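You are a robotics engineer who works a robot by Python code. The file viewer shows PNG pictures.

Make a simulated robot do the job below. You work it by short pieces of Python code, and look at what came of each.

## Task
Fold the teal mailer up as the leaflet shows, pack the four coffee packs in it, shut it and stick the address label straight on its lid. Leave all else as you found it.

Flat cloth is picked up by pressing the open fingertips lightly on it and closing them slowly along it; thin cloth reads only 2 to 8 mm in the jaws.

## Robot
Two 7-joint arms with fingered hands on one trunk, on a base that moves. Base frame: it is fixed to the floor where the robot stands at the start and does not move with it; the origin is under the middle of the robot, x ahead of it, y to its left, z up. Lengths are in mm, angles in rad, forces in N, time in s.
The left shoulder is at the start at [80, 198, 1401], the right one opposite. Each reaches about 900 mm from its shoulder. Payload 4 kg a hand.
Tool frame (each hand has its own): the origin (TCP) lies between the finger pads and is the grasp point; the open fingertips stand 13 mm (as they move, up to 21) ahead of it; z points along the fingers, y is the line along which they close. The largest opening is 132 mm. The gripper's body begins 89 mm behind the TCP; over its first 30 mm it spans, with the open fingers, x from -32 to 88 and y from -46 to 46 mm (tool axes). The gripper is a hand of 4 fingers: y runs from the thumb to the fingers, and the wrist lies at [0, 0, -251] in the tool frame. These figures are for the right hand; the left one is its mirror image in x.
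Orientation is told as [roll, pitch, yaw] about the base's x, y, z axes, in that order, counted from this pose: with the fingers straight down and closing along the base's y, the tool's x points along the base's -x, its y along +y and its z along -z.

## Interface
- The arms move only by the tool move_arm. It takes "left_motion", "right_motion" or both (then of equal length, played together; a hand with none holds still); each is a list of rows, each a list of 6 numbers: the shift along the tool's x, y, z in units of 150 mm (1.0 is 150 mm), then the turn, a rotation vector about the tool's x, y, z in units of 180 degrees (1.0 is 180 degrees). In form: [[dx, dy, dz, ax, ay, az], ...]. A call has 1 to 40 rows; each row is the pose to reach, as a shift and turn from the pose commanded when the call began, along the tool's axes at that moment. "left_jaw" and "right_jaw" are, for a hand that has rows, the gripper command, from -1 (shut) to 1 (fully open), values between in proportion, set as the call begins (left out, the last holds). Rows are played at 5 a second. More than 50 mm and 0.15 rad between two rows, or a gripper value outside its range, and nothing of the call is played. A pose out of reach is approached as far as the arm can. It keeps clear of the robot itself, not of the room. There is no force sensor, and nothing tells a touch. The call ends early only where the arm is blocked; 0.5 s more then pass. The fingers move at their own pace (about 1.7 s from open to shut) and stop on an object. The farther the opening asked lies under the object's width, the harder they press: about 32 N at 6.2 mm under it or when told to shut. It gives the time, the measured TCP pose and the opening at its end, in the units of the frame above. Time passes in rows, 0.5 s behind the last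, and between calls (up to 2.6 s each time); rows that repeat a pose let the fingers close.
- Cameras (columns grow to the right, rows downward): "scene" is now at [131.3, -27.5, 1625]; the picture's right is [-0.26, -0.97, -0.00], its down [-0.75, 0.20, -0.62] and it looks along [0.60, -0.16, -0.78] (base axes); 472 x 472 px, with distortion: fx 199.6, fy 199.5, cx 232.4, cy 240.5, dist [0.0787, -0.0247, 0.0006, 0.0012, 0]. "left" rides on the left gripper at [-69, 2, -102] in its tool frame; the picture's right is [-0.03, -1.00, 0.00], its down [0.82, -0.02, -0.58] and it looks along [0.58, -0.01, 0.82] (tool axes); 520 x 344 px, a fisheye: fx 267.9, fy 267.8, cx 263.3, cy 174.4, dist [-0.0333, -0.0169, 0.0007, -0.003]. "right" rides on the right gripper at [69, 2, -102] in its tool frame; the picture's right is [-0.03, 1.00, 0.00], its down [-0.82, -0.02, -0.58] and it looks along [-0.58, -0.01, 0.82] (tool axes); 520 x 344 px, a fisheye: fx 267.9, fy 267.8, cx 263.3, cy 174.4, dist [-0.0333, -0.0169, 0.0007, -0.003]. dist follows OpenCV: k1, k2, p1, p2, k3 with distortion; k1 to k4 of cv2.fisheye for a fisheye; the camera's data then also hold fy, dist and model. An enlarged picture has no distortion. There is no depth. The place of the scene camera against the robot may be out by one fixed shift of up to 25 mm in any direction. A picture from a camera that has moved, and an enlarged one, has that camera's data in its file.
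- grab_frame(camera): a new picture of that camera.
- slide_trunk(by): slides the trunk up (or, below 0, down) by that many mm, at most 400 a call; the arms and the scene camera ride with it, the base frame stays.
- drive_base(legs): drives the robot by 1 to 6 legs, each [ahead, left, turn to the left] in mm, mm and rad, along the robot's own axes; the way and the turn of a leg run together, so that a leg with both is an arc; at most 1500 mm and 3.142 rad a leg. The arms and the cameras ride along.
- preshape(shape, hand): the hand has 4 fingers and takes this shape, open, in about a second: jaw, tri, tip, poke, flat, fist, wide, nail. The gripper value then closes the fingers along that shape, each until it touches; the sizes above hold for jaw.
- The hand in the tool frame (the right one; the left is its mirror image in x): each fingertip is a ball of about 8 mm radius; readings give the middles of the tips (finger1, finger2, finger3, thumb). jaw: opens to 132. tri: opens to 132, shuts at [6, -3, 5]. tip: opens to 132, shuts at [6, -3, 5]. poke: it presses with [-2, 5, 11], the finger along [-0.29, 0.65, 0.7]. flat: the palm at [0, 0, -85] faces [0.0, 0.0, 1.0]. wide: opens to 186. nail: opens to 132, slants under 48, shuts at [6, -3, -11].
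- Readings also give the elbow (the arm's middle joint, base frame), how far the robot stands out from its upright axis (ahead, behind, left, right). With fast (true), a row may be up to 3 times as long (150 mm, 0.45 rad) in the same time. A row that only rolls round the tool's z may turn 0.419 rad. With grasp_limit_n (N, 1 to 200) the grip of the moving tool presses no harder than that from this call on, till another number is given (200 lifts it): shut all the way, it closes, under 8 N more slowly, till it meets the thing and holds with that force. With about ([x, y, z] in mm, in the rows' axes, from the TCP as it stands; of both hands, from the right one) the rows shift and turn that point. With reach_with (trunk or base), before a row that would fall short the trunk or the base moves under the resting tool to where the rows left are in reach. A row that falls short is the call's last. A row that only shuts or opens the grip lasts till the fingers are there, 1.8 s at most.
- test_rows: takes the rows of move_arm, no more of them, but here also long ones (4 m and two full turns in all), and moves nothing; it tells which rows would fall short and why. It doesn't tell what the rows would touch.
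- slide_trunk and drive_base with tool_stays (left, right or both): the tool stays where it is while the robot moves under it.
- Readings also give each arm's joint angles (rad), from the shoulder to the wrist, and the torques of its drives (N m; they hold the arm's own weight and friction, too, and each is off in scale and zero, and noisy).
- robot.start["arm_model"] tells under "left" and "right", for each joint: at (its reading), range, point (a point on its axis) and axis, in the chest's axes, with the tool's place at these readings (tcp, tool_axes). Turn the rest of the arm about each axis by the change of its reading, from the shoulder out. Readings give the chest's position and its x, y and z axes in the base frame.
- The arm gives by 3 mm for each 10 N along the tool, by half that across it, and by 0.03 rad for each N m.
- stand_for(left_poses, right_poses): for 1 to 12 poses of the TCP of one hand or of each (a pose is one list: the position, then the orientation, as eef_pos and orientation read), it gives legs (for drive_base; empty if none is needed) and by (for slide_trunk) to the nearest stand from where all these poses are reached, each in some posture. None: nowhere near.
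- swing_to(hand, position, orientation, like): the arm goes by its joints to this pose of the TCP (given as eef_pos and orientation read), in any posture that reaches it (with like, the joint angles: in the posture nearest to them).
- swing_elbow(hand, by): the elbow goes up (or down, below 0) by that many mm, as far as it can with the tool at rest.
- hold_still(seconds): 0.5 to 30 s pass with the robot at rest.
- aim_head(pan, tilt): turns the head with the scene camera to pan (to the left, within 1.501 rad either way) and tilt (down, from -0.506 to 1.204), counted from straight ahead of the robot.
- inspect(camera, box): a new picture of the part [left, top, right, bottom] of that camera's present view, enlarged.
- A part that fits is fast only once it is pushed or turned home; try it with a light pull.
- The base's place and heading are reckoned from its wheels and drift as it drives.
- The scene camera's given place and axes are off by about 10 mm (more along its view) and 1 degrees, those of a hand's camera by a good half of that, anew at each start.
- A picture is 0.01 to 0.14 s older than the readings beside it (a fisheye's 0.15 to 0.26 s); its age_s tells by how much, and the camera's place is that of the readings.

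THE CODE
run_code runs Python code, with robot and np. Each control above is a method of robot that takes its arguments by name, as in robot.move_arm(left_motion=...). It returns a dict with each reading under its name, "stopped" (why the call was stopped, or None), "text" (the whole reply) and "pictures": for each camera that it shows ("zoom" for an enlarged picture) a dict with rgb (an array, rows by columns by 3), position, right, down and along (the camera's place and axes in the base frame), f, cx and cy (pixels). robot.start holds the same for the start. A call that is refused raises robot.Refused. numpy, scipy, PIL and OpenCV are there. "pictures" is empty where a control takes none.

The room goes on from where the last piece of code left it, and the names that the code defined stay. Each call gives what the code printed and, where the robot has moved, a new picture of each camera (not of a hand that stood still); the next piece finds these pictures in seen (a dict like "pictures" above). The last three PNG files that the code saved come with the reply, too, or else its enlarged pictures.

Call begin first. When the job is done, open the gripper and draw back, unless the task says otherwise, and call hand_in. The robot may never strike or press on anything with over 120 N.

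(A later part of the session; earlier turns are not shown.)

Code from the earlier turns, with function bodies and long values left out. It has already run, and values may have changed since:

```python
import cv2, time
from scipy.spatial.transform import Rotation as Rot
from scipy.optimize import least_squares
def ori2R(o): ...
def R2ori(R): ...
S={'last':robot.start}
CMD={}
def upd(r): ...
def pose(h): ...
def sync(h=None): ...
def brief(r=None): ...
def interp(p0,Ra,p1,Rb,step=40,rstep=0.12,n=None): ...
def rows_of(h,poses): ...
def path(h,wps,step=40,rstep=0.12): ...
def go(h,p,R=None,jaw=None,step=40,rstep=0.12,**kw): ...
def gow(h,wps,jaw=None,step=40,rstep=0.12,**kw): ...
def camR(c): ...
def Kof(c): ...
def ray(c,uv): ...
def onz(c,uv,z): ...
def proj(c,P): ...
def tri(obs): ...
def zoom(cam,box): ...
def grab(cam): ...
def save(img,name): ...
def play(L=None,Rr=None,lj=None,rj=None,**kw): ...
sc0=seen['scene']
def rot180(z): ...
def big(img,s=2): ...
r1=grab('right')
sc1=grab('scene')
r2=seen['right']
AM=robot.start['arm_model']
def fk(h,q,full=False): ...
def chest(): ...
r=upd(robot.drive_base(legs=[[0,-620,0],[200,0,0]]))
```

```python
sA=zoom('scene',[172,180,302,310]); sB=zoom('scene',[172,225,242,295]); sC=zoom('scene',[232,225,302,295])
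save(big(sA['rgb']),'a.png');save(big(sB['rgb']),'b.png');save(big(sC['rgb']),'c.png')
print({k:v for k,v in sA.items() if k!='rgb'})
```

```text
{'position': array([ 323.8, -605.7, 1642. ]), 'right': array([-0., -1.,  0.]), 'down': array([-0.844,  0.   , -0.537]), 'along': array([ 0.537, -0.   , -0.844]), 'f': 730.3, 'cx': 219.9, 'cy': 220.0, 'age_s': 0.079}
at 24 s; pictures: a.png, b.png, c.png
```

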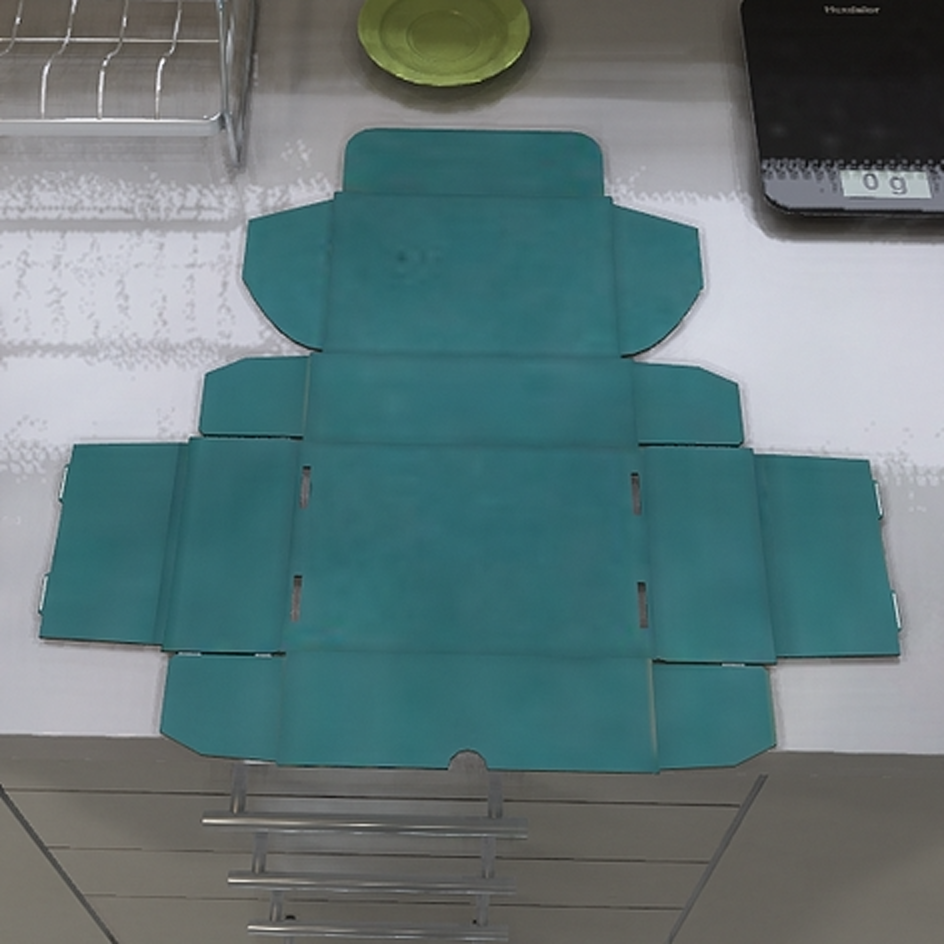

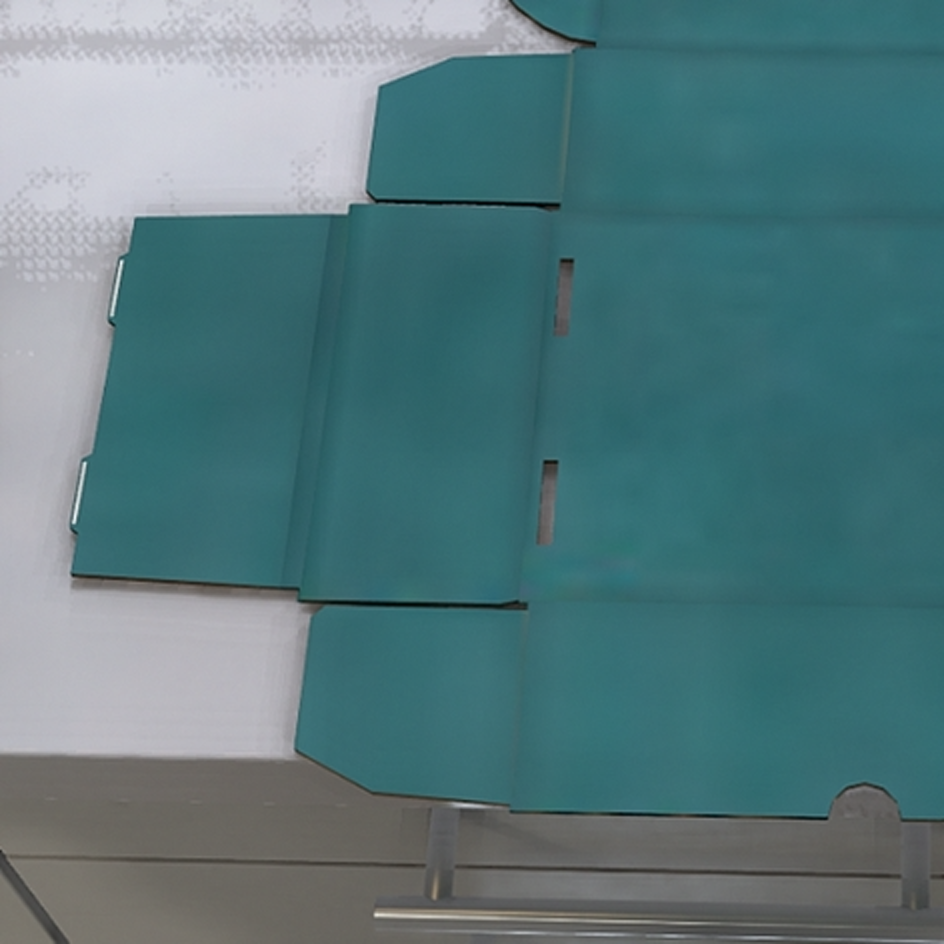

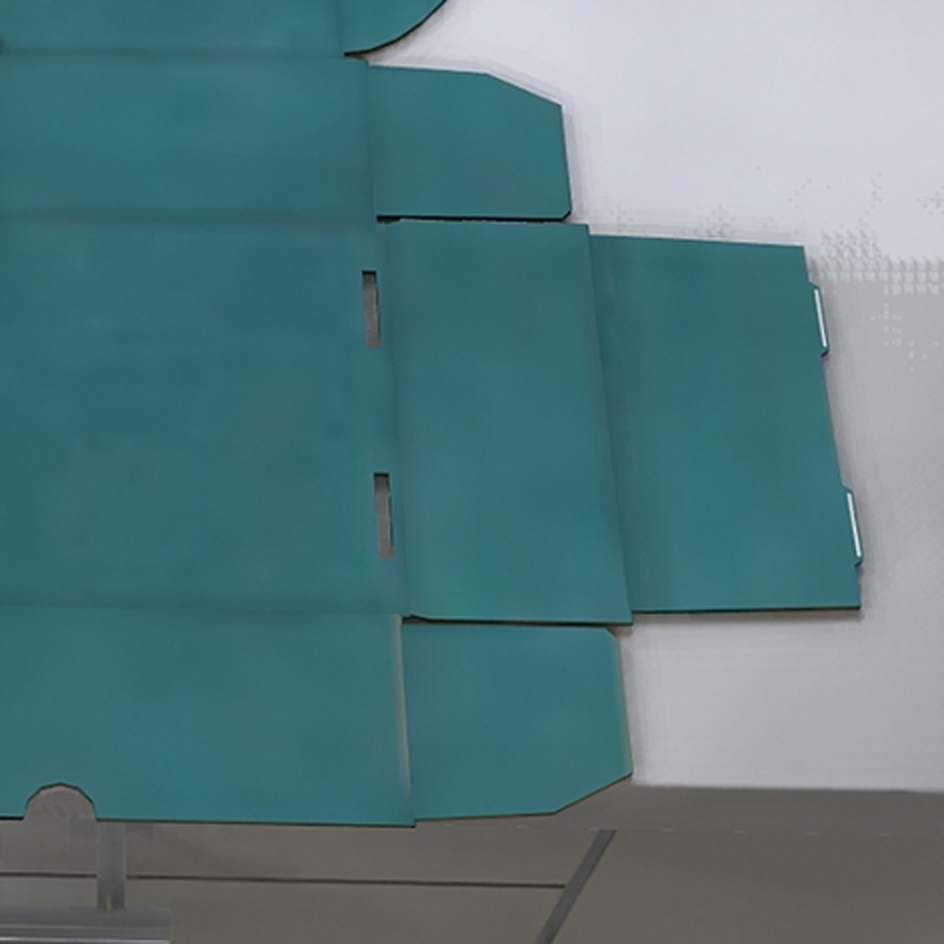

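```python
def ik(h,p,R,q0=None,c=None,tries=1):
    cc,C=chest()
    if c is not None: cc=np.array(c,float)
    pl=C.T@(np.array(p)-cc); Rl=C.T@R
    lo,hi=np.array(AM[h]['range']).T
    q0=np.array(S['last'][h+'_joint angles'] if q0 is None else q0)
    best=None
    for k in range(tries):
        qq=np.clip(q0,lo+1e-3,hi-1e-3) if k==0 else np.random.uniform(lo,hi)
        def f(q):
            P,RR=fk(h,q); return np.r_[P-pl,200*Rot.from_matrix(RR@Rl.T).as_rotvec(),0.3*(q-qq)]
        s=least_squares(f,qq,bounds=(lo,hi),max_nfev=40)
        e=np.linalg.norm(s.fun[:6])
        if best is None or e<best[1]: best=(s.x,e)
        if e<0.5: break
    return best
def boxaround(c,P,half):
    uv=proj(c,P)[0]; H,W=c['rgb'].shape[:2]
    l=int(np.clip(uv[0]-half,0,W-2*half)); t=int(np.clip(uv[1]-half,0,H-2*half))
    return [l,t,l+2*half,t+2*half]
VIEWS=[]
def view(h,P,half,tag=''):
    c=grab(h); z=zoom(h,boxaround(c,P,half)); z['cam']=h; z['pose']=pose(h) if h!='scene' else None; z['raw']=c
    VIEWS.append(z); return z
r=go('left',[560,-330,1060],ori2R([0,0.0,3.14]))
r=go('right',[660,-620,1020],ori2R([0,0.2,0]))
brief()
v0=view('right',[750,-620,850],150)
save(big(rot180(v0)),'a.png')
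```

```text
STOPPED None ["left hand out of reach, approached as far as the arm can: row 2 (row 2: the arm would meet the robot's body; short by 19.0 mm and 0.0 rad)"]
dev right [-3.3  2.3  1.8] [ 0.002 -0.003  0.002]
t 27.8 stopped None
  left [566.5, -273.5, 1070.5] [0.001, 0.002, -3.142] w 131.9 jaw q [0.436, -0.735, 1.508, 1.293, 1.833, 2.875, -0.176] elb [305.0, -394.5, 1208.3]
  right [656.7, -617.7, 1021.8] [0.002, 0.197, 0.002] w 131.7 jaw q [-0.407, -0.014, 1.089, 0.801, 1.963, 2.833, 0.744] elb [429.0, -739.9, 1211.2]
at 28 s; pictures: scene, right, left, a.png
```

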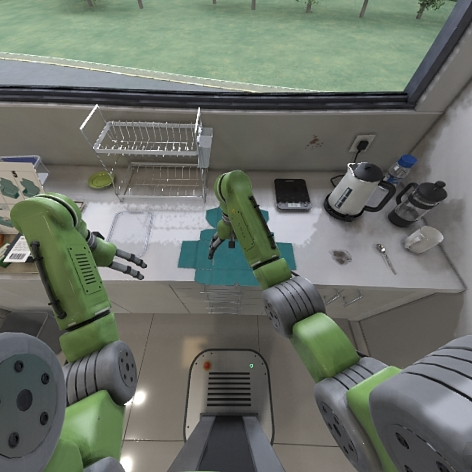

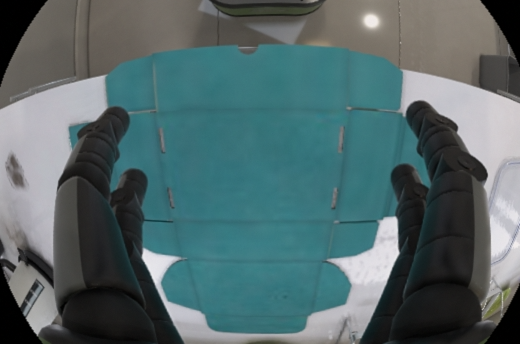

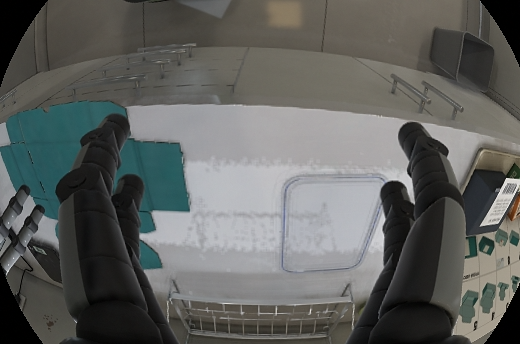

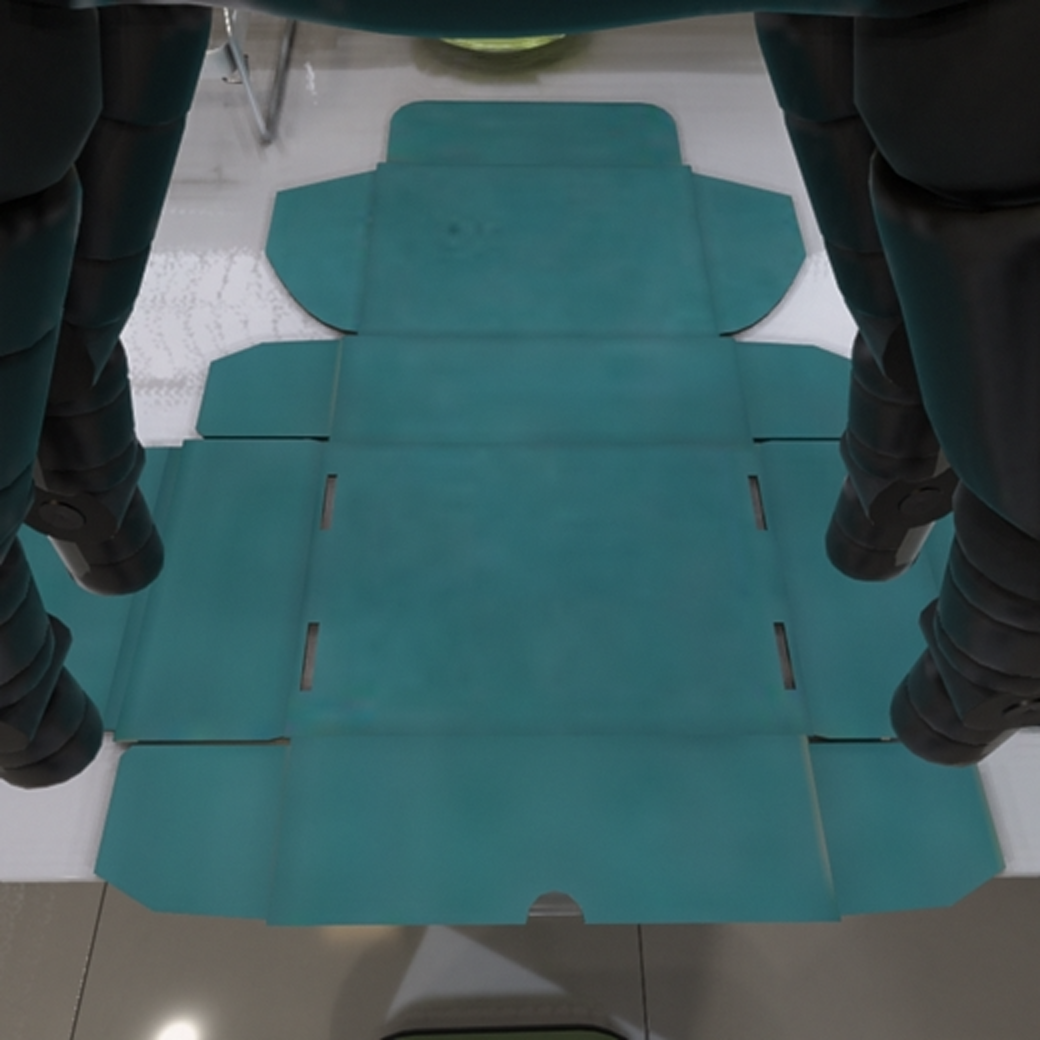

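```python
def settle(): 
    return upd(robot.hold_still(seconds=0.6))
def look_pose(h,target,dist,yaw,pitch,roll=0):
    R=ori2R([roll,pitch,yaw]) 
    sx=1 if h=='right' else -1
    cpos=np.array([69*sx,2,-102.]); al=np.array([-0.58*sx,-0.01,0.82])
    return np.array(target)-R@(al*dist+cpos),R
VIEWS=[]
settle(); view('right',[750,-620,850],130)
for (d,yaw,pitch) in [(330,0.7,0.25),(330,-0.6,0.1),(400,0,-0.2),(260,0,0.45)]:
    p,R=look_pose('right',[730,-610,850],d,yaw,pitch)
    q,e=ik('right',p,R); print(p,e,q)
```

```text
[ 670.359 -658.535 1043.641] 0.000639750410234979 [-0.391 -0.002  1.357  0.425  1.901  2.712  0.077]
[ 644.11  -549.664 1029.977] 0.0010144284711349032 [-0.548  0.078  0.79   1.154  1.95   2.862  1.47 ]
[ 525.35  -608.    1039.112] 0.0013254776942989905 [-0.77  -0.59   0.976  1.773  1.849  2.691  1.127]
[ 704.712 -609.4    985.71 ] 0.0018511761552433407 [-0.342  0.637  0.444  0.498  2.185  2.667  0.83 ]
at 28 s; pictures: scene, 043_zoom.png
```

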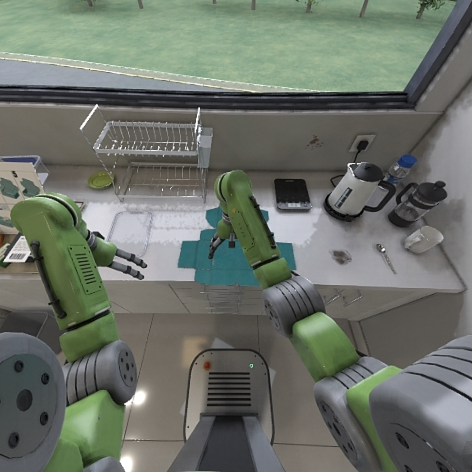

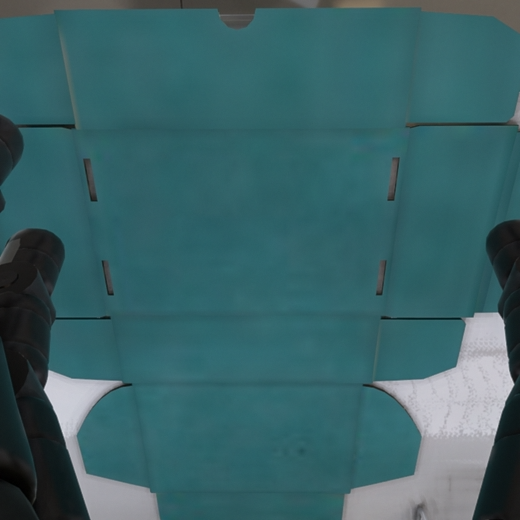

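```python
T=[740,-610,850]
for (d,yaw,pitch) in [(330,0.8,0.25),(330,-0.6,0.15),(400,0,0.0),(260,0,0.45),(340,1.5,0.2)]:
    p,R=look_pose('right',T,d,yaw,pitch)
    r=go('right',p,R); settle(); view('right',T,130); print(S['last']['right_eef_pos'],p)
r=go('right',[600,-950,1080],ori2R([0,0,0]))
for (d,yaw,pitch) in [(330,-0.8,0.25),(340,-1.5,0.2),(330,0.0,0.15),(330,0.6,0.15),(260,0,0.45)]:
    p,R=look_pose('left',T,d,np.pi+yaw,-pitch)
    r=go('left',p,R); settle(); view('left',T,130); print(S['last']['left_eef_pos'],p)
r=go('left',[600,-270,1070],ori2R([0,0,np.pi]))
ims=[v['rgb'] for v in VIEWS]; 
while len(ims)%4: ims.append(np.zeros_like(ims[0]))
save(cv2.resize(np.vstack([np.hstack(ims[i:i+4]) for i in range(0,len(ims),4)]),None,fx=0.7,fy=0.7),'a.png')
```

```text
[684.5, -663.3, 1045.5] [ 685.503 -664.246 1043.641]
dev right [-3.142 -0.483  1.102] [ 0.003  0.002 -0.   ]
[658.4, -555.3, 1036.1] [ 661.642 -554.817 1034.998]
[575.4, -608.8, 1077.9] [ 577. -608. 1076.]
[714.0, -610.7, 987.5] [ 714.712 -609.4    985.71 ]
[730.4, -700.8, 1049.5] [ 732.2   -700.194 1048.745]
STOPPED stopped in row 8 (left hand): the arm was blocked (arm near the robot's body); the commanded pose is now the measured one []
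STOPPED None ["left hand out of reach, approached as far as the arm can: row 1 (row 1: the arm would meet the robot's body; short by 38.0 mm and 0.105 rad)"]
[567.5, -273.1, 1070.2] [ 685.503 -555.754 1043.641]
[732.9, -523.3, 1048.6] [ 732.2   -519.806 1048.745]
[644.7, -612.6, 1034.2] [ 644.17  -611.3   1034.998]
[663.0, -667.3, 1034.5] [ 661.642 -665.183 1034.998]
dev left [ 1.088 -2.8    0.69 ] [-0.002 -0.001  0.004]
[715.4, -613.4, 986.6] [ 714.712 -610.6    985.71 ]
at 62 s; pictures: scene, right, left, a.png
```

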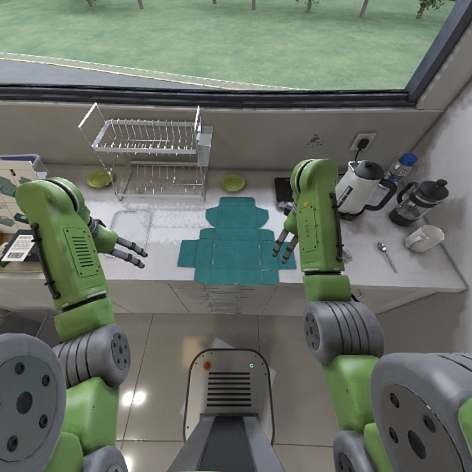

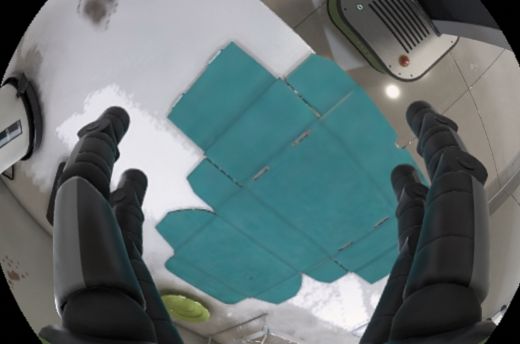

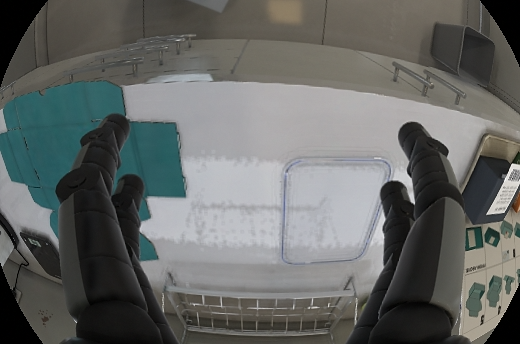

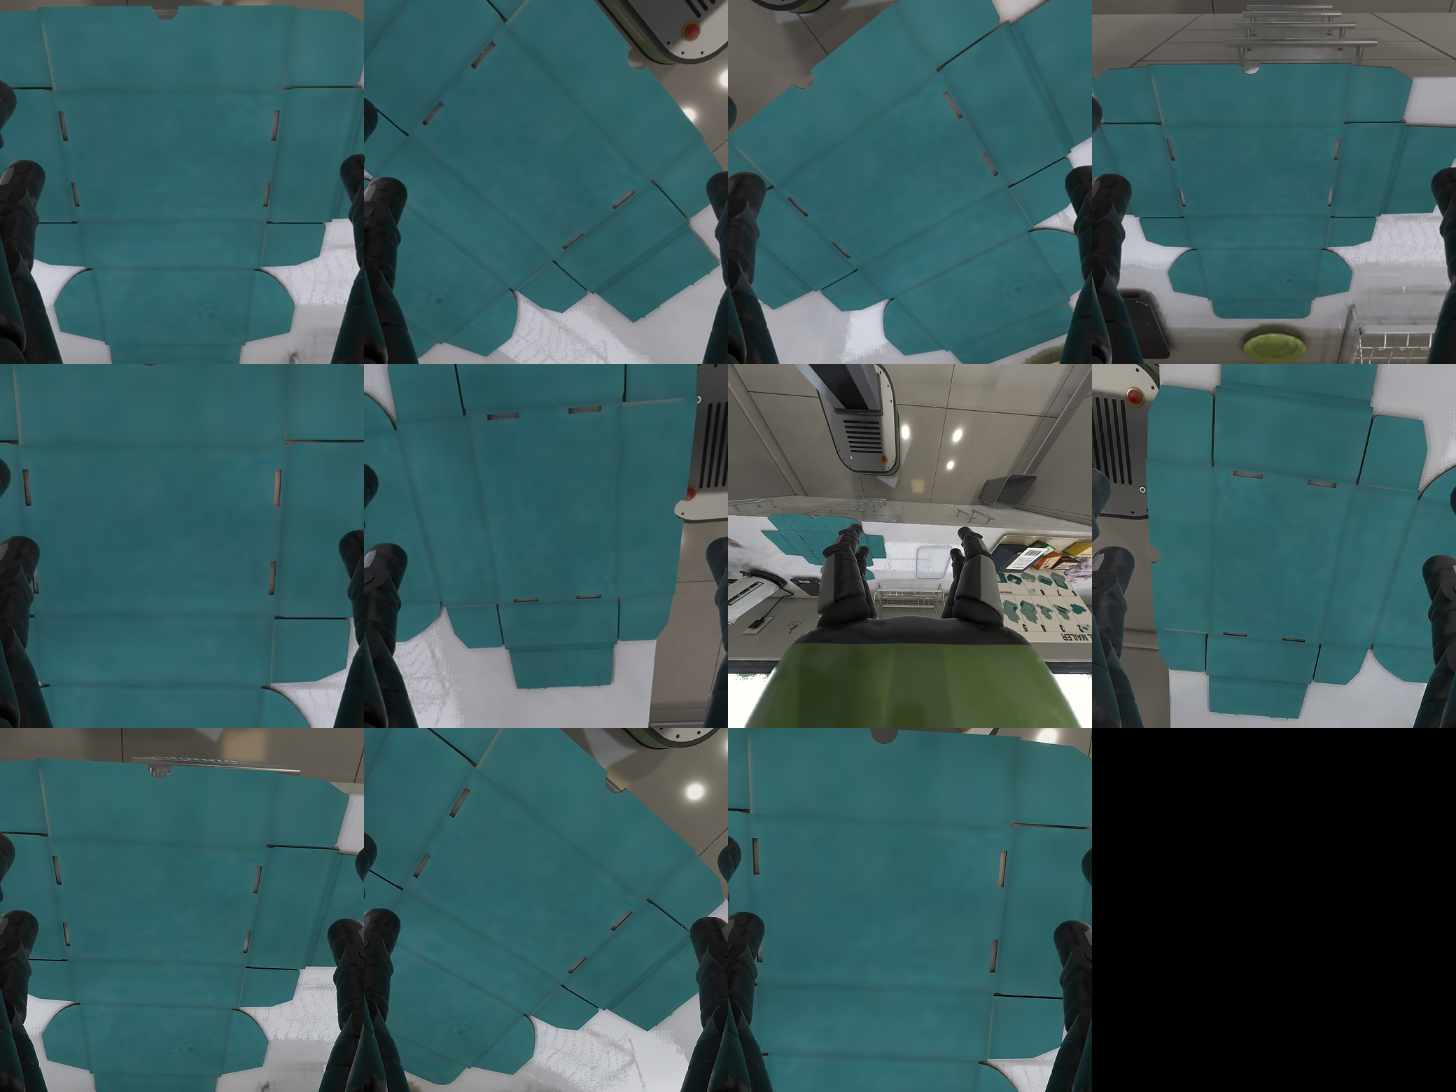

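```python
def ortho(c,x0,x1,y0,y1,z,s=2.0):
    # image up = +x, image left = +y
    xs=np.arange(x1,x0,-1/s); ys=np.arange(y1,y0,-1/s)
    X,Y=np.meshgrid(xs,ys,indexing='ij')
    uv=proj(c,np.c_[X.ravel(),Y.ravel(),np.full(X.size,z)]).astype(np.float32)
    return cv2.remap(c['rgb'],uv[:,0].reshape(X.shape),uv[:,1].reshape(X.shape),cv2.INTER_CUBIC)
def grid(img,x0,x1,y0,y1,s,d=50):
    img=img.copy()
    for x in range(int(np.ceil(x0/d))*d,int(x1),d):
        r=int(round((x1-x)*s)); cv2.line(img,(0,r),(img.shape[1],r),(255,255,0),1); cv2.putText(img,str(x),(2,r-2),0,0.45,(255,0,0),1)
    for y in range(int(np.ceil(y0/d))*d,int(y1),d):
        cc=int(round((y1-y)*s)); cv2.line(img,(cc,0),(cc,img.shape[0]),(255,255,0),1); cv2.putText(img,str(y),(cc+2,12),0,0.45,(255,0,0),1)
    return img
bx=(580,1100,-880,-340)
save(grid(ortho(VIEWS[3],*bx,848),*bx,2),'a.png')
save(grid(ortho(sA,*bx,848),*bx,2),'b.png')
```

```text
at 62 s; pictures: a.png, b.png
```

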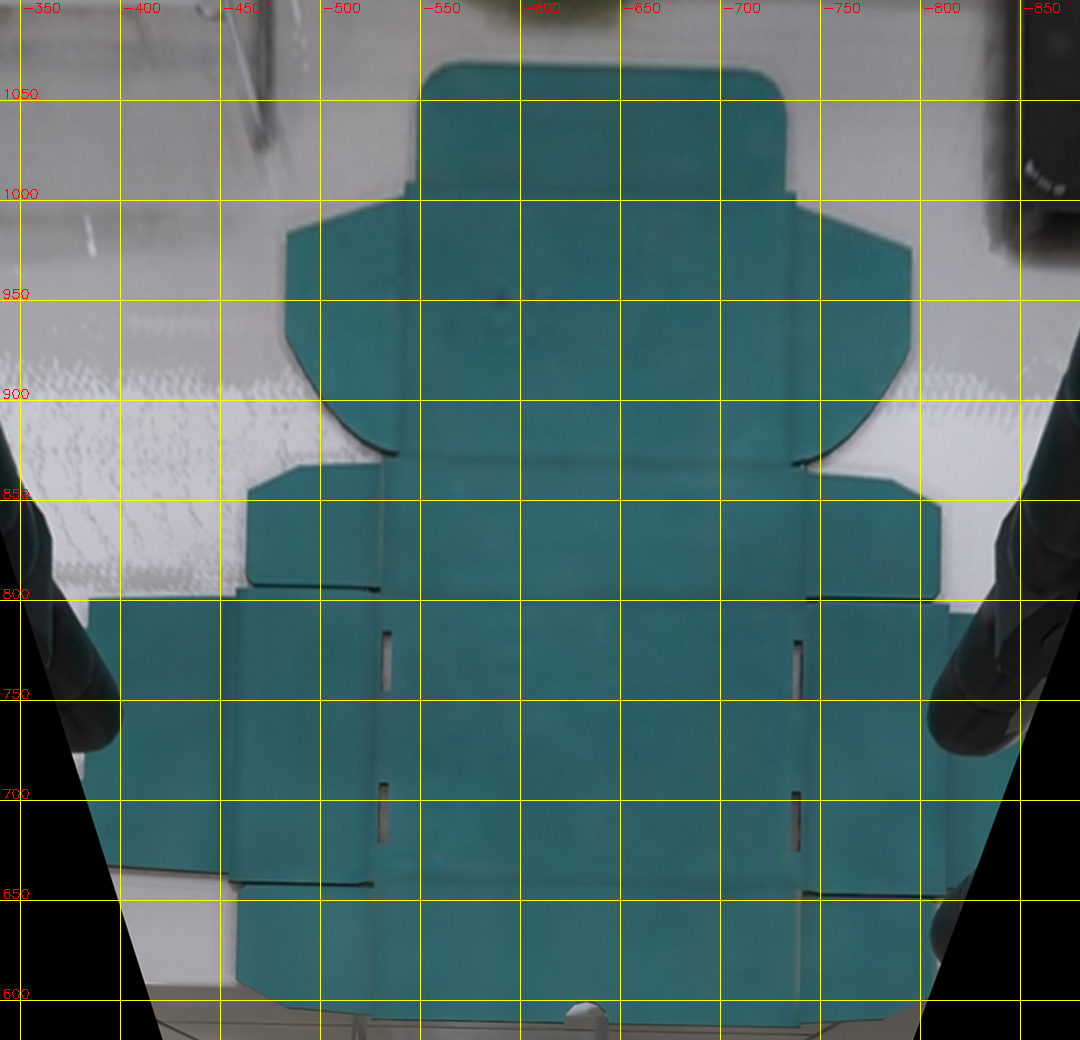

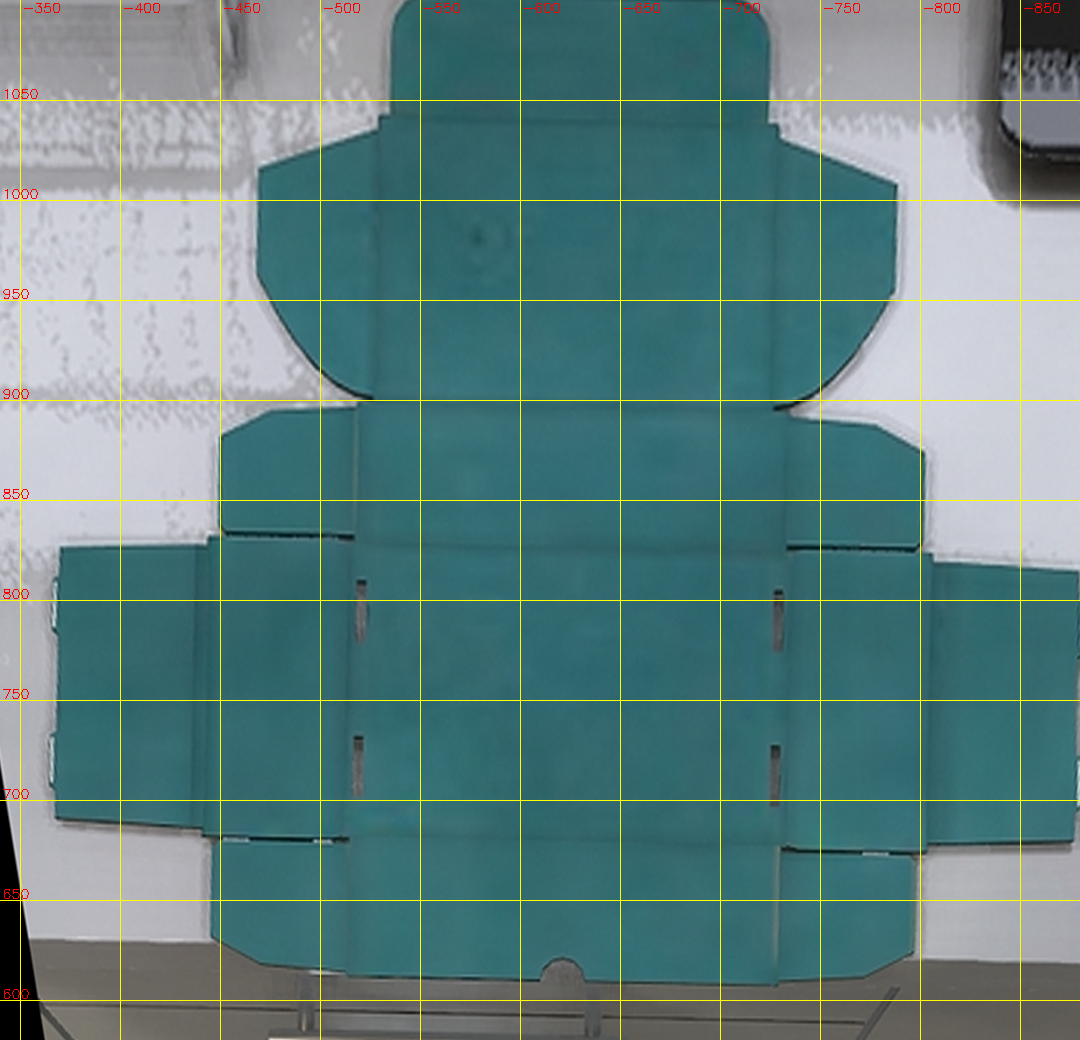

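```python
sA['cam']='scene'; sA['pose']=None
VV=[v for i,v in enumerate(VIEWS) if i!=6]+[sA]
F=np.array([(769,-533),(694,-531.5),(765,-738.5),(689,-738),(806,-458),(855,-464),(983,-484),(1008,-543),(1003,-737),(975,-795),(846,-810),(798,-814),(598,-633),(608,-458),(801,-385),(871,-535),(867,-740),(805,-530),(800,-743),(658,-526),(654,-742),(1062,-555),(1058,-725)],float)
def feat(img):
    f=img.astype(np.float32); return cv2.GaussianBlur((f[...,0]+8)/(f[...,1]+8),(0,0),1.0)
ref=VIEWS[3]; s=3.0
def match(v,P,ref,Pref,z,hw=13,sr=14):
    t=feat(ortho(ref,Pref[0]-hw,Pref[0]+hw,Pref[1]-hw,Pref[1]+hw,z,s))
    o=ortho(v,P[0]-hw-sr,P[0]+hw+sr,P[1]-hw-sr,P[1]+hw+sr,z,s)
    m=cv2.matchTemplate(feat(o),t,cv2.TM_CCOEFF_NORMED); _,mx,_,loc=cv2.minMaxLoc(m)
    Q=np.array([P[0]+sr-loc[1]/s,P[1]+sr-loc[0]/s,z]); return Q,mx
OBS=[]
for j,v in enumerate(VV):
    n=0
    for i,f in enumerate(F):
        P=f+(np.array([26,11]) if v['cam']=='scene' else 0)
        uv=proj(v,[*P,848])[0]
        if uv.min()<20 or uv.max()>v['rgb'].shape[0]-20: continue
        Q,mx=match(v,P,ref,f,848)
        if mx>0.78: OBS.append((j,i,proj(v,Q)[0])); n+=1
    print(j,v['cam'],n)
def corr(c,par,cam=None):
    # correction in the raw camera's frame
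    c2=dict(c); Rr=c.get('Rraw'); 
    if Rr is None: Rr=camR(c['raw'])
    dR=Rr@Rot.from_rotvec(par[3:]).as_matrix()@Rr.T
    c2['position']=np.array(c['position'])+Rr@par[:3]
    for k in('right','down','along'): c2[k]=dR@np.array(c[k])
    return c2
sA['raw']=seen['scene']
def unpack(x): return {'left':x[0:6],'right':x[6:12],'scene':x[12:18]},x[18:18+3*len(F)].reshape(-1,3),x[18+3*len(F):].reshape(-1,6)
def res(x):
    cp,PP,dv=unpack(x); cs=[corr(v,cp[v['cam']]+dv[j]) for j,v in enumerate(VV)]
    out=[(proj(cs[j],PP[i])[0]-uv)/0.6 for j,i,uv in OBS]
    pr=np.r_[x[0:3]/5,x[3:6]/0.01,x[6:9]/5,x[9:12]/0.01,x[12:15]/20,x[15:18]/0.017,(dv/np.array([.5,.5,.5,.002,.002,.002])).ravel(),(PP[:,2]-850)/30]
    return np.r_[np.concatenate(out),pr]
x0=np.r_[np.zeros(18),np.c_[F,np.full(len(F),848.)].ravel(),np.zeros(6*len(VV))]
sol=least_squares(res,x0,loss='soft_l1',x_scale='jac',max_nfev=25)
CP,PP,dv=unpack(sol.x); print(CP); print(PP); print(np.sqrt(np.mean(sol.fun[:2*len(OBS)]**2))*0.6, np.median(abs(sol.fun[:2*len(OBS)]))*.6); print(dv)
```

```text
0 right 16
1 right 12
2 right 16
3 right 23
4 right 6
5 right 13
6 left 14
7 left 16
8 left 13
9 left 5
10 scene 22
{'left': array([-0.343, -0.206,  1.671, -0.004, -0.001, -0.005]), 'right': array([-2.842,  4.679,  7.391, -0.012, -0.004, -0.002]), 'scene': array([ 7.92 ,  5.092, 11.487, -0.008,  0.007, -0.006])}
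[[ 778.727 -536.966  849.858]
 [ 703.229 -535.911  850.693]
 [ 775.887 -741.108  850.348]
 [ 699.739 -740.134  850.436]
 [ 815.885 -462.492  849.51 ]
 [ 864.679 -468.404  849.888]
 [ 993.195 -488.051  850.64 ]
 [1018.59  -546.924  850.913]
 [1017.288 -741.09   849.518]
 [ 988.321 -798.709  850.07 ]
 [ 856.548 -809.416  853.056]
 [ 809.449 -816.567  849.951]
 [ 608.732 -635.957  850.883]
 [ 618.408 -464.26   850.659]
 [ 810.065 -391.062  850.188]
 [ 881.87  -538.969  849.627]
 [ 879.346 -742.805  849.009]
 [ 814.977 -534.17   850.096]
 [ 810.94  -745.544  850.145]
 [ 668.41  -530.478  850.492]
 [ 664.385 -743.594  851.06 ]
 [1065.548 -559.88   858.963]
 [1072.782 -728.504  849.995]]
1.4826946638892777 0.15563573080833493
[[-0.087 -0.06   0.78   0.004 -0.001  0.   ]
 [ 0.02  -0.36  -0.467  0.004 -0.002 -0.001]
 [ 1.33   0.334 -0.57  -0.     0.001 -0.   ]
 [ 0.632 -0.061  0.922 -0.     0.002 -0.001]
 [ 0.118  0.371  0.757 -0.003  0.     0.001]
 [-0.216 -0.226 -1.027  0.005 -0.002  0.001]
 [ 1.614 -0.    -0.096 -0.002 -0.002 -0.   ]
 [-0.073 -0.116  0.383  0.001 -0.     0.   ]
 [ 0.25   0.204  0.496  0.001 -0.     0.001]
 [ 0.073  0.149 -0.258 -0.     0.    -0.   ]
 [ 0.009 -0.017  0.008  0.     0.    -0.   ]]
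at 62 s; pictures: none, as the robot has not moved
```

```python
def G(cam):
    c=grab(cam); c['raw']=c; c2=corr(c,CP[cam]); c2['cam']=cam; return c2
def Z(cam,P,half):
    c=G(cam); z=zoom(cam,boxaround(c,P,half)); z['raw']=c['raw']; z2=corr(z,CP[cam]); z2['cam']=cam; return z2
def Rz(a): return Rot.from_euler('z',a).as_matrix()
def Ry(a): return Rot.from_euler('y',a).as_matrix()
def Rx(a): return Rot.from_euler('x',a).as_matrix()
BOX={'c':np.array([739.4,-638.5,850.]),'yaw':-0.014}
def W(u,v,w=0): return BOX['c']+Rz(BOX['yaw'])@np.array([u,v,w],float)
def toB(P): return (np.array(P)-BOX['c'])@Rz(BOX['yaw'])
def orthoB(c,u0,u1,v0,v1,w=0,s=2.0,d=None):
    us=np.arange(u1,u0,-1/s); vs=np.arange(v1,v0,-1/s)
    U,V=np.meshgrid(us,vs,indexing='ij')
    P=np.c_[U.ravel(),V.ravel(),np.full(U.size,w)]@Rz(BOX['yaw']).T+BOX['c']
    uv=proj(c,P).astype(np.float32)
    img=cv2.remap(c['rgb'],uv[:,0].reshape(U.shape),uv[:,1].reshape(U.shape),cv2.INTER_CUBIC)
    if d:
        for x in range(int(np.ceil(u0/d))*d,int(u1),d):
            r=int(round((u1-x)*s)); img[r:r+1,::4]=(255,255,0); cv2.putText(img,str(x),(2,r-2),0,0.45,(255,0,0),1)
        for y in range(int(np.ceil(v0/d))*d,int(v1),d):
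            cc=int(round((v1-y)*s)); img[::4,cc:cc+1]=(255,255,0); cv2.putText(img,str(y),(cc+2,12),0,0.45,(255,0,0),1)
    return img
def enh(img,lo=30,hi=150): return np.clip((img.astype(float)-lo)*255/(hi-lo),0,255).astype(np.uint8)
save(orthoB(corr(sA,CP['scene']),-160,350,-270,270,0,2,20),'a.png')
v=corr(VV[6],CP['left']+dv[6]); 
save(enh(orthoB(v,-150,150,0,200,0,4,20)),'b.png')
sB['raw']=sA['raw']
save(enh(orthoB(corr(sB,CP['scene']),-150,150,20,270,0,4,20)),'c.png')
```

```text
at 62 s; pictures: a.png, b.png, c.png
```

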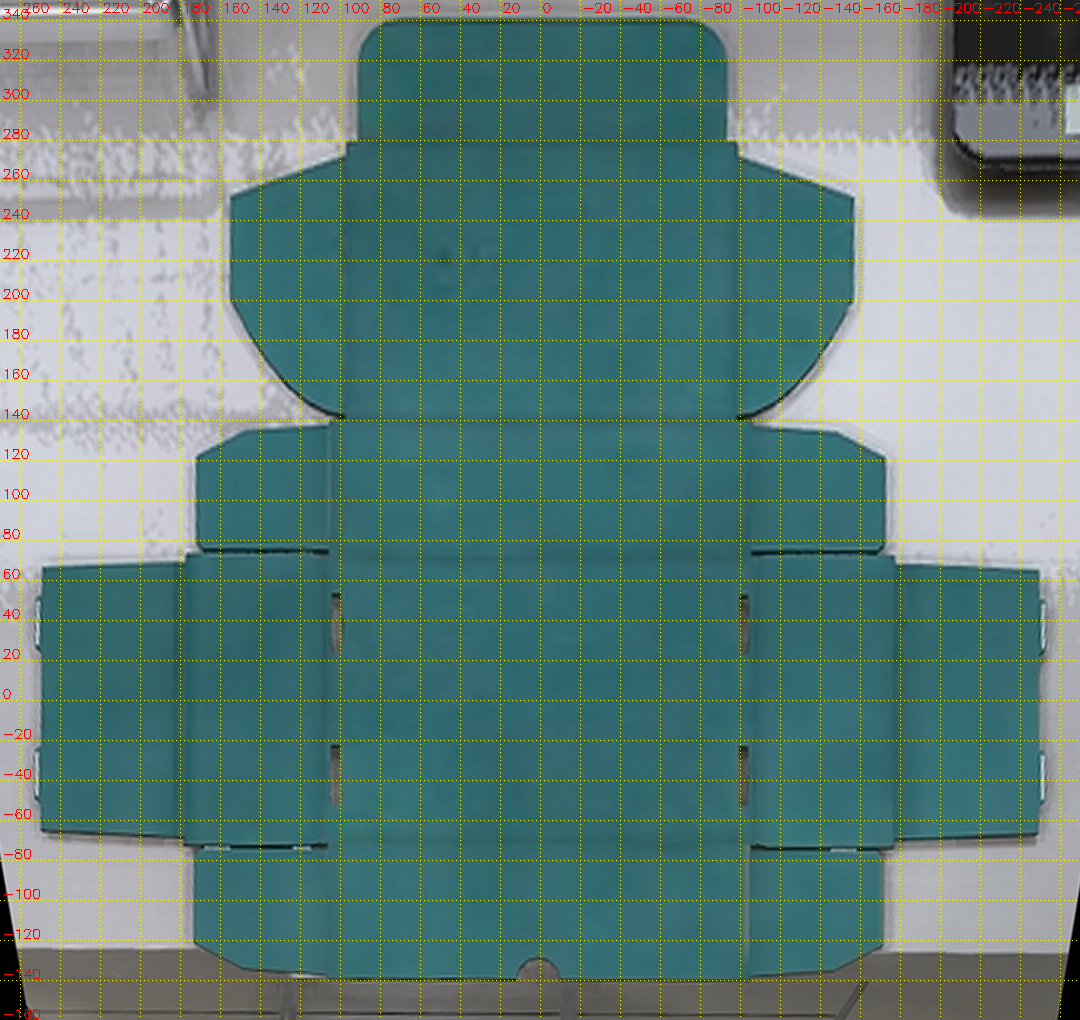

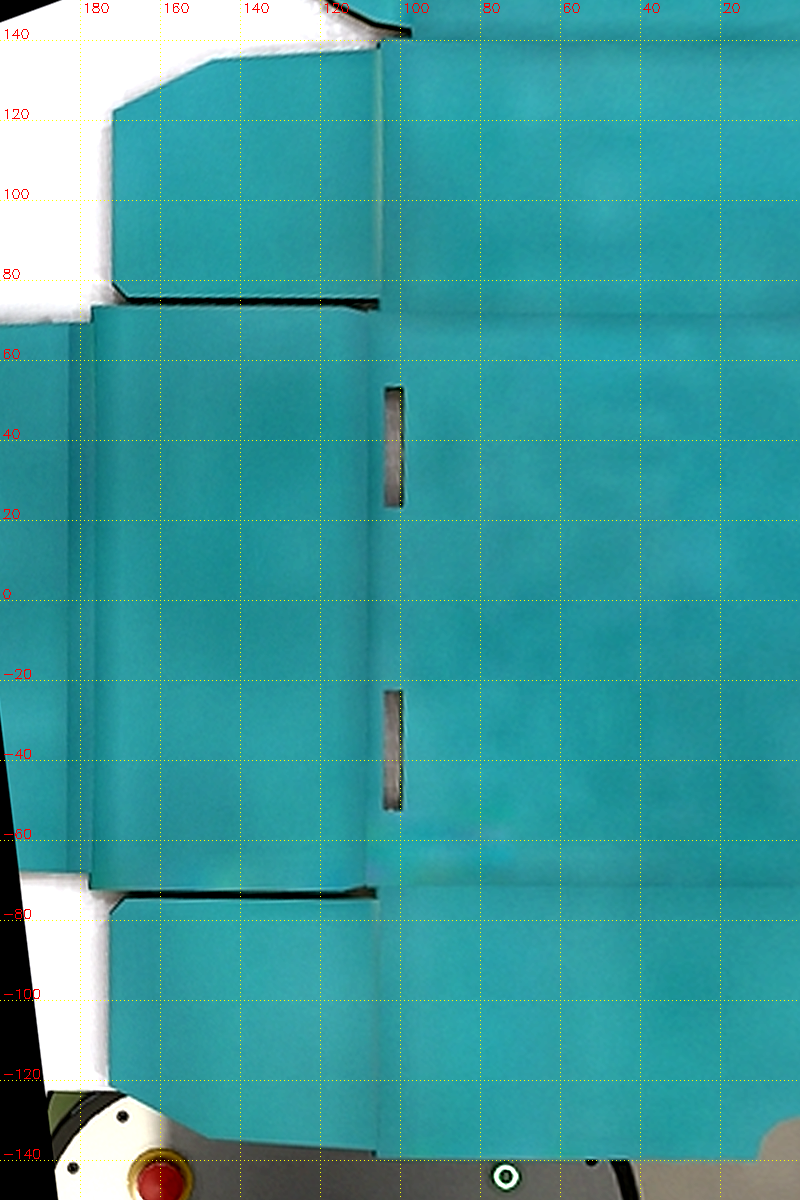

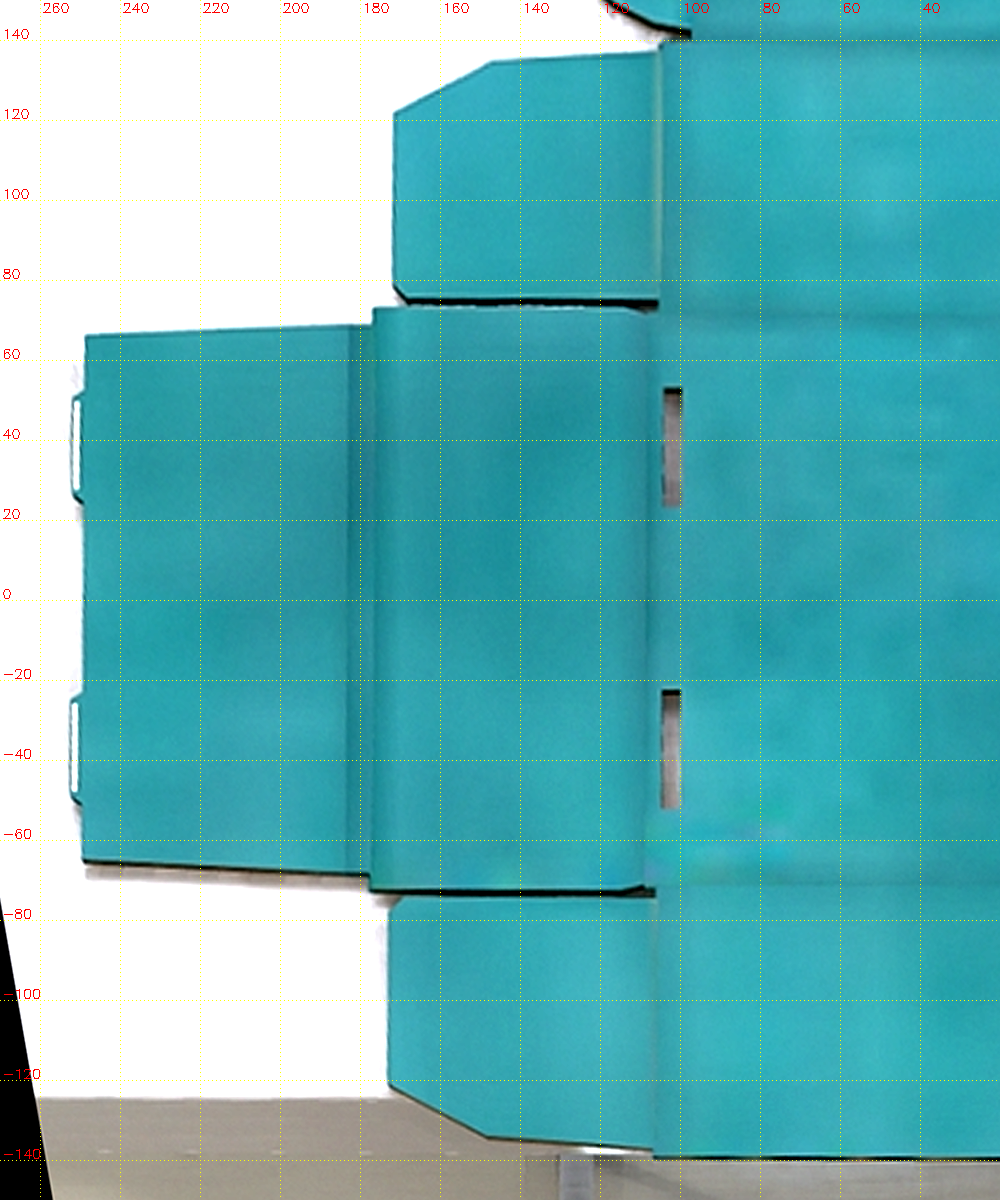

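```python
r=upd(robot.drive_base(legs=[[-70,0,0]])); sync(); print(r['robot x, y, heading'])
def tool(zdir,ydir):
    z=np.array(zdir,float); z/=np.linalg.norm(z); y=np.array(ydir,float); y-=z*(y@z); y/=np.linalg.norm(y); return np.array([np.cross(y,z),y,z]).T
RL=tool([0,-np.sin(0.85),-np.cos(0.85)],[-1,0,0])
print('cam side',RL@np.array([-69,2,-102.]), RL@np.array([.58,0,.82]))
print(ik('left',[650,-580,1000],RL),ik('right',[650,-760,1000],ori2R([0,0,np.pi/2])))
brief()
```

```text
[119.4, -605.8, -0.001]
cam side [ -2.    122.169  15.48 ] [ 0.    -0.999 -0.105]
(array([-0.016,  0.561, -0.212,  1.567,  2.862,  2.524, -0.763]), np.float64(45.81734882557695)) (array([-0.091, -0.055,  1.225,  0.592,  2.352,  2.224, -0.699]), np.float64(0.0005768304485247407))
t 62.9 stopped None
  left [511.8, -269.6, 1075.9] [0.002, 0.017, -3.14] w 131.9 jaw q [0.405, -0.648, 1.628, 1.035, 1.991, 2.704, 0.014] elb [261.2, -384.2, 1226.4]
  right [579.8, -819.9, 1072.2] [-0.051, 0.085, 0.775] w 131.7 jaw q [-0.016, -0.426, 1.62, 0.747, 1.96, 2.616, -0.305] elb [306.9, -799.2, 1238.7]
at 63 s; pictures: scene, right, left
```

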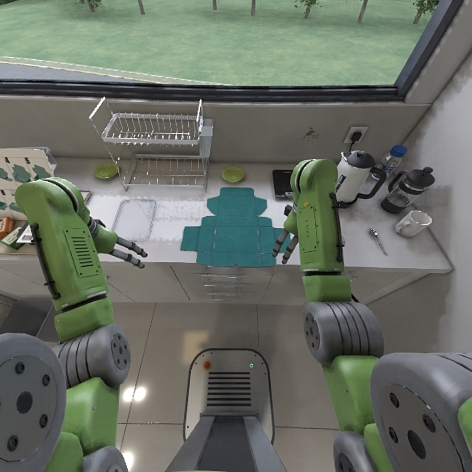

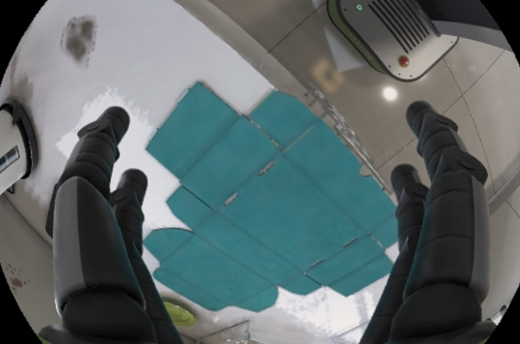

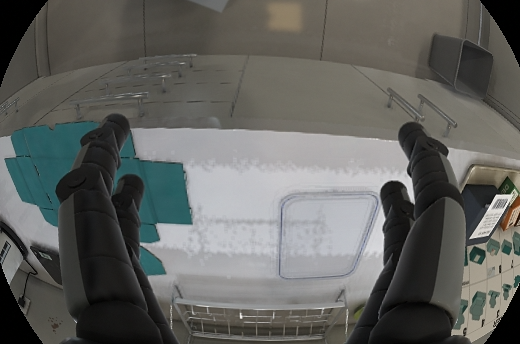

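```python
cs=G('scene')['position']
for p,zd in [([600,-620,1250],[0,1,0]),([650,-680,1200],[0.3,1,0.2]),([700,-700,1250],[0.5,0.7,0.5]),([600,-640,1150],[0.3,1,0.1])]:
    p=np.array(p,float); d=(p-cs)/np.linalg.norm(p-cs); z=np.array(zd,float); z-=d*(z@d); z/=np.linalg.norm(z)
    for sg in(1,-1):
        R=np.array([sg*d,np.cross(z,sg*d),z]).T
        print(p,zd,sg,ik('right',p,R))
```

```text
[ 600. -620. 1250.] [0, 1, 0] 1 (array([-0.028,  0.621, -0.211,  2.279,  2.862,  2.862, -1.077]), np.float64(141.59753887161685))
[ 600. -620. 1250.] [0, 1, 0] -1 (array([0.082, 0.16 , 1.658, 0.035, 2.862, 2.862, 1.194]), np.float64(139.1121057711766))
[ 650. -680. 1200.] [0.3, 1, 0.2] 1 (array([ 0.161,  0.605, -0.211,  2.158,  2.862,  2.862, -1.16 ]), np.float64(174.59776477237236))
[ 650. -680. 1200.] [0.3, 1, 0.2] -1 (array([0.259, 0.292, 1.383, 0.035, 2.862, 2.862, 1.056]), np.float64(183.7345816967846))
[ 700. -700. 1250.] [0.5, 0.7, 0.5] 1 (array([ 0.191, -0.078,  0.452,  1.344,  2.427, -1.301,  2.64 ]), np.float64(0.012901091218821168))
[ 700. -700. 1250.] [0.5, 0.7, 0.5] -1 (array([-0.111,  0.38 , -0.188,  2.566,  2.862,  1.872,  3.002]), np.float64(209.00251614026843))
[ 600. -640. 1150.] [0.3, 1, 0.1] 1 (array([ 0.096,  0.453, -0.211,  2.21 ,  2.862,  2.862, -1.141]), np.float64(174.13089551791708))
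[ 600. -640. 1150.] [0.3, 1, 0.1] -1 (array([0.22 , 0.057, 1.496, 0.035, 2.862, 2.862, 1.05 ]), np.float64(180.40308412593996))
at 63 s; pictures: none, as the robot has not moved
```

```python
RL=tool([0,-np.sin(0.55),-np.cos(0.55)],[-1,0,0]); RR=tool([0,np.sin(0.3),-np.cos(0.3)],[-1,0,0])
pl=np.array([640,-520,1060.]); pr=np.array([640,-720,1020.])
print(ik('left',pl,RL),ik('right',pr,RR))
r=go('right',pr,RR); r=go('left',pl,RL); settle()
ims=[]
def handshot():
    p,R=pose('right'); z=Z('left',p+R@[0,0,-45],90); return z
HS={}
for sh,j in [('jaw',1),('jaw',-1),('nail',-0.3),('nail',-1),('poke',None),('tip',-1)]:
    if S['last']['right_shape']!=sh: upd(robot.preshape(shape=sh,hand='right'))
    if j is not None: play(Rr=[CMD['right']]*6,rj=j)
    settle()
    z=handshot(); HS[(sh,j)]=(z,pose('right'),S['last']['right_fingertips'],G('right')); ims.append(rot180(z)); print(sh,j,S['last']['right_grip_width'],S['last']['right_fingertips'])
save(np.vstack([np.hstack(ims[:3]),np.hstack(ims[3:])]),'a.png')
```

```text
(array([ 0.04 , -0.076,  1.178,  0.772,  2.825,  2.374, -0.755]), np.float64(0.0009317618346548679)) (array([-0.017, -0.076,  1.13 ,  0.8  ,  2.582,  2.348, -0.764]), np.float64(0.004602660229426953))
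dev right [13.7  1.7 -7.3] [ 0.     0.015 -0.003]
dev left [15.  -1.  -6.6] [ 0.002  0.012 -0.   ]
dev right [14.   1.4 -8.5] [ 0.     0.015 -0.003]
jaw 1 131.7 [[18.3, 73.9, 4.4], [-18.1, 73.8, 4.2], [-17.9, -74.7, 4.8], [18.1, -73.2, 4.6]]
dev right [14.3  1.4 -8.3] [ 0.     0.015 -0.003]
jaw -1 0.0 [[18.0, 3.7, 4.9], [-18.6, 4.1, 5.2], [-17.9, -4.2, 4.6], [17.1, -3.8, 4.4]]
dev right [14.3  1.4 -8.3] [ 0.     0.015 -0.003]
nail -0.3 47.3 [[16.8, 30.6, -11.2], [-18.0, 31.5, -11.6], [-18.2, -31.1, -11.1], [17.8, -31.7, -10.9]]
dev right [14.3  1.4 -8.3] [ 0.     0.015 -0.003]
nail -1 0.0 [[18.0, 2.9, -12.2], [-18.2, 5.2, -10.4], [-17.7, -5.5, -10.4], [17.6, -6.0, -12.0]]
poke None 0.0 [[17.2, 10.5, -33.0], [-18.3, 10.9, -33.2], [-17.6, -11.1, -32.9], [-0.1, 0.0, 4.3]]
dev right [14.3  1.4 -8.3] [ 0.     0.015 -0.003]
tip -1 0.0 [[17.9, 4.6, 4.0], [-17.5, 3.7, 4.6], [-17.6, -5.2, 5.2], [19.5, -4.2, 5.0]]
at 96 s; pictures: scene, right, left, a.png
```

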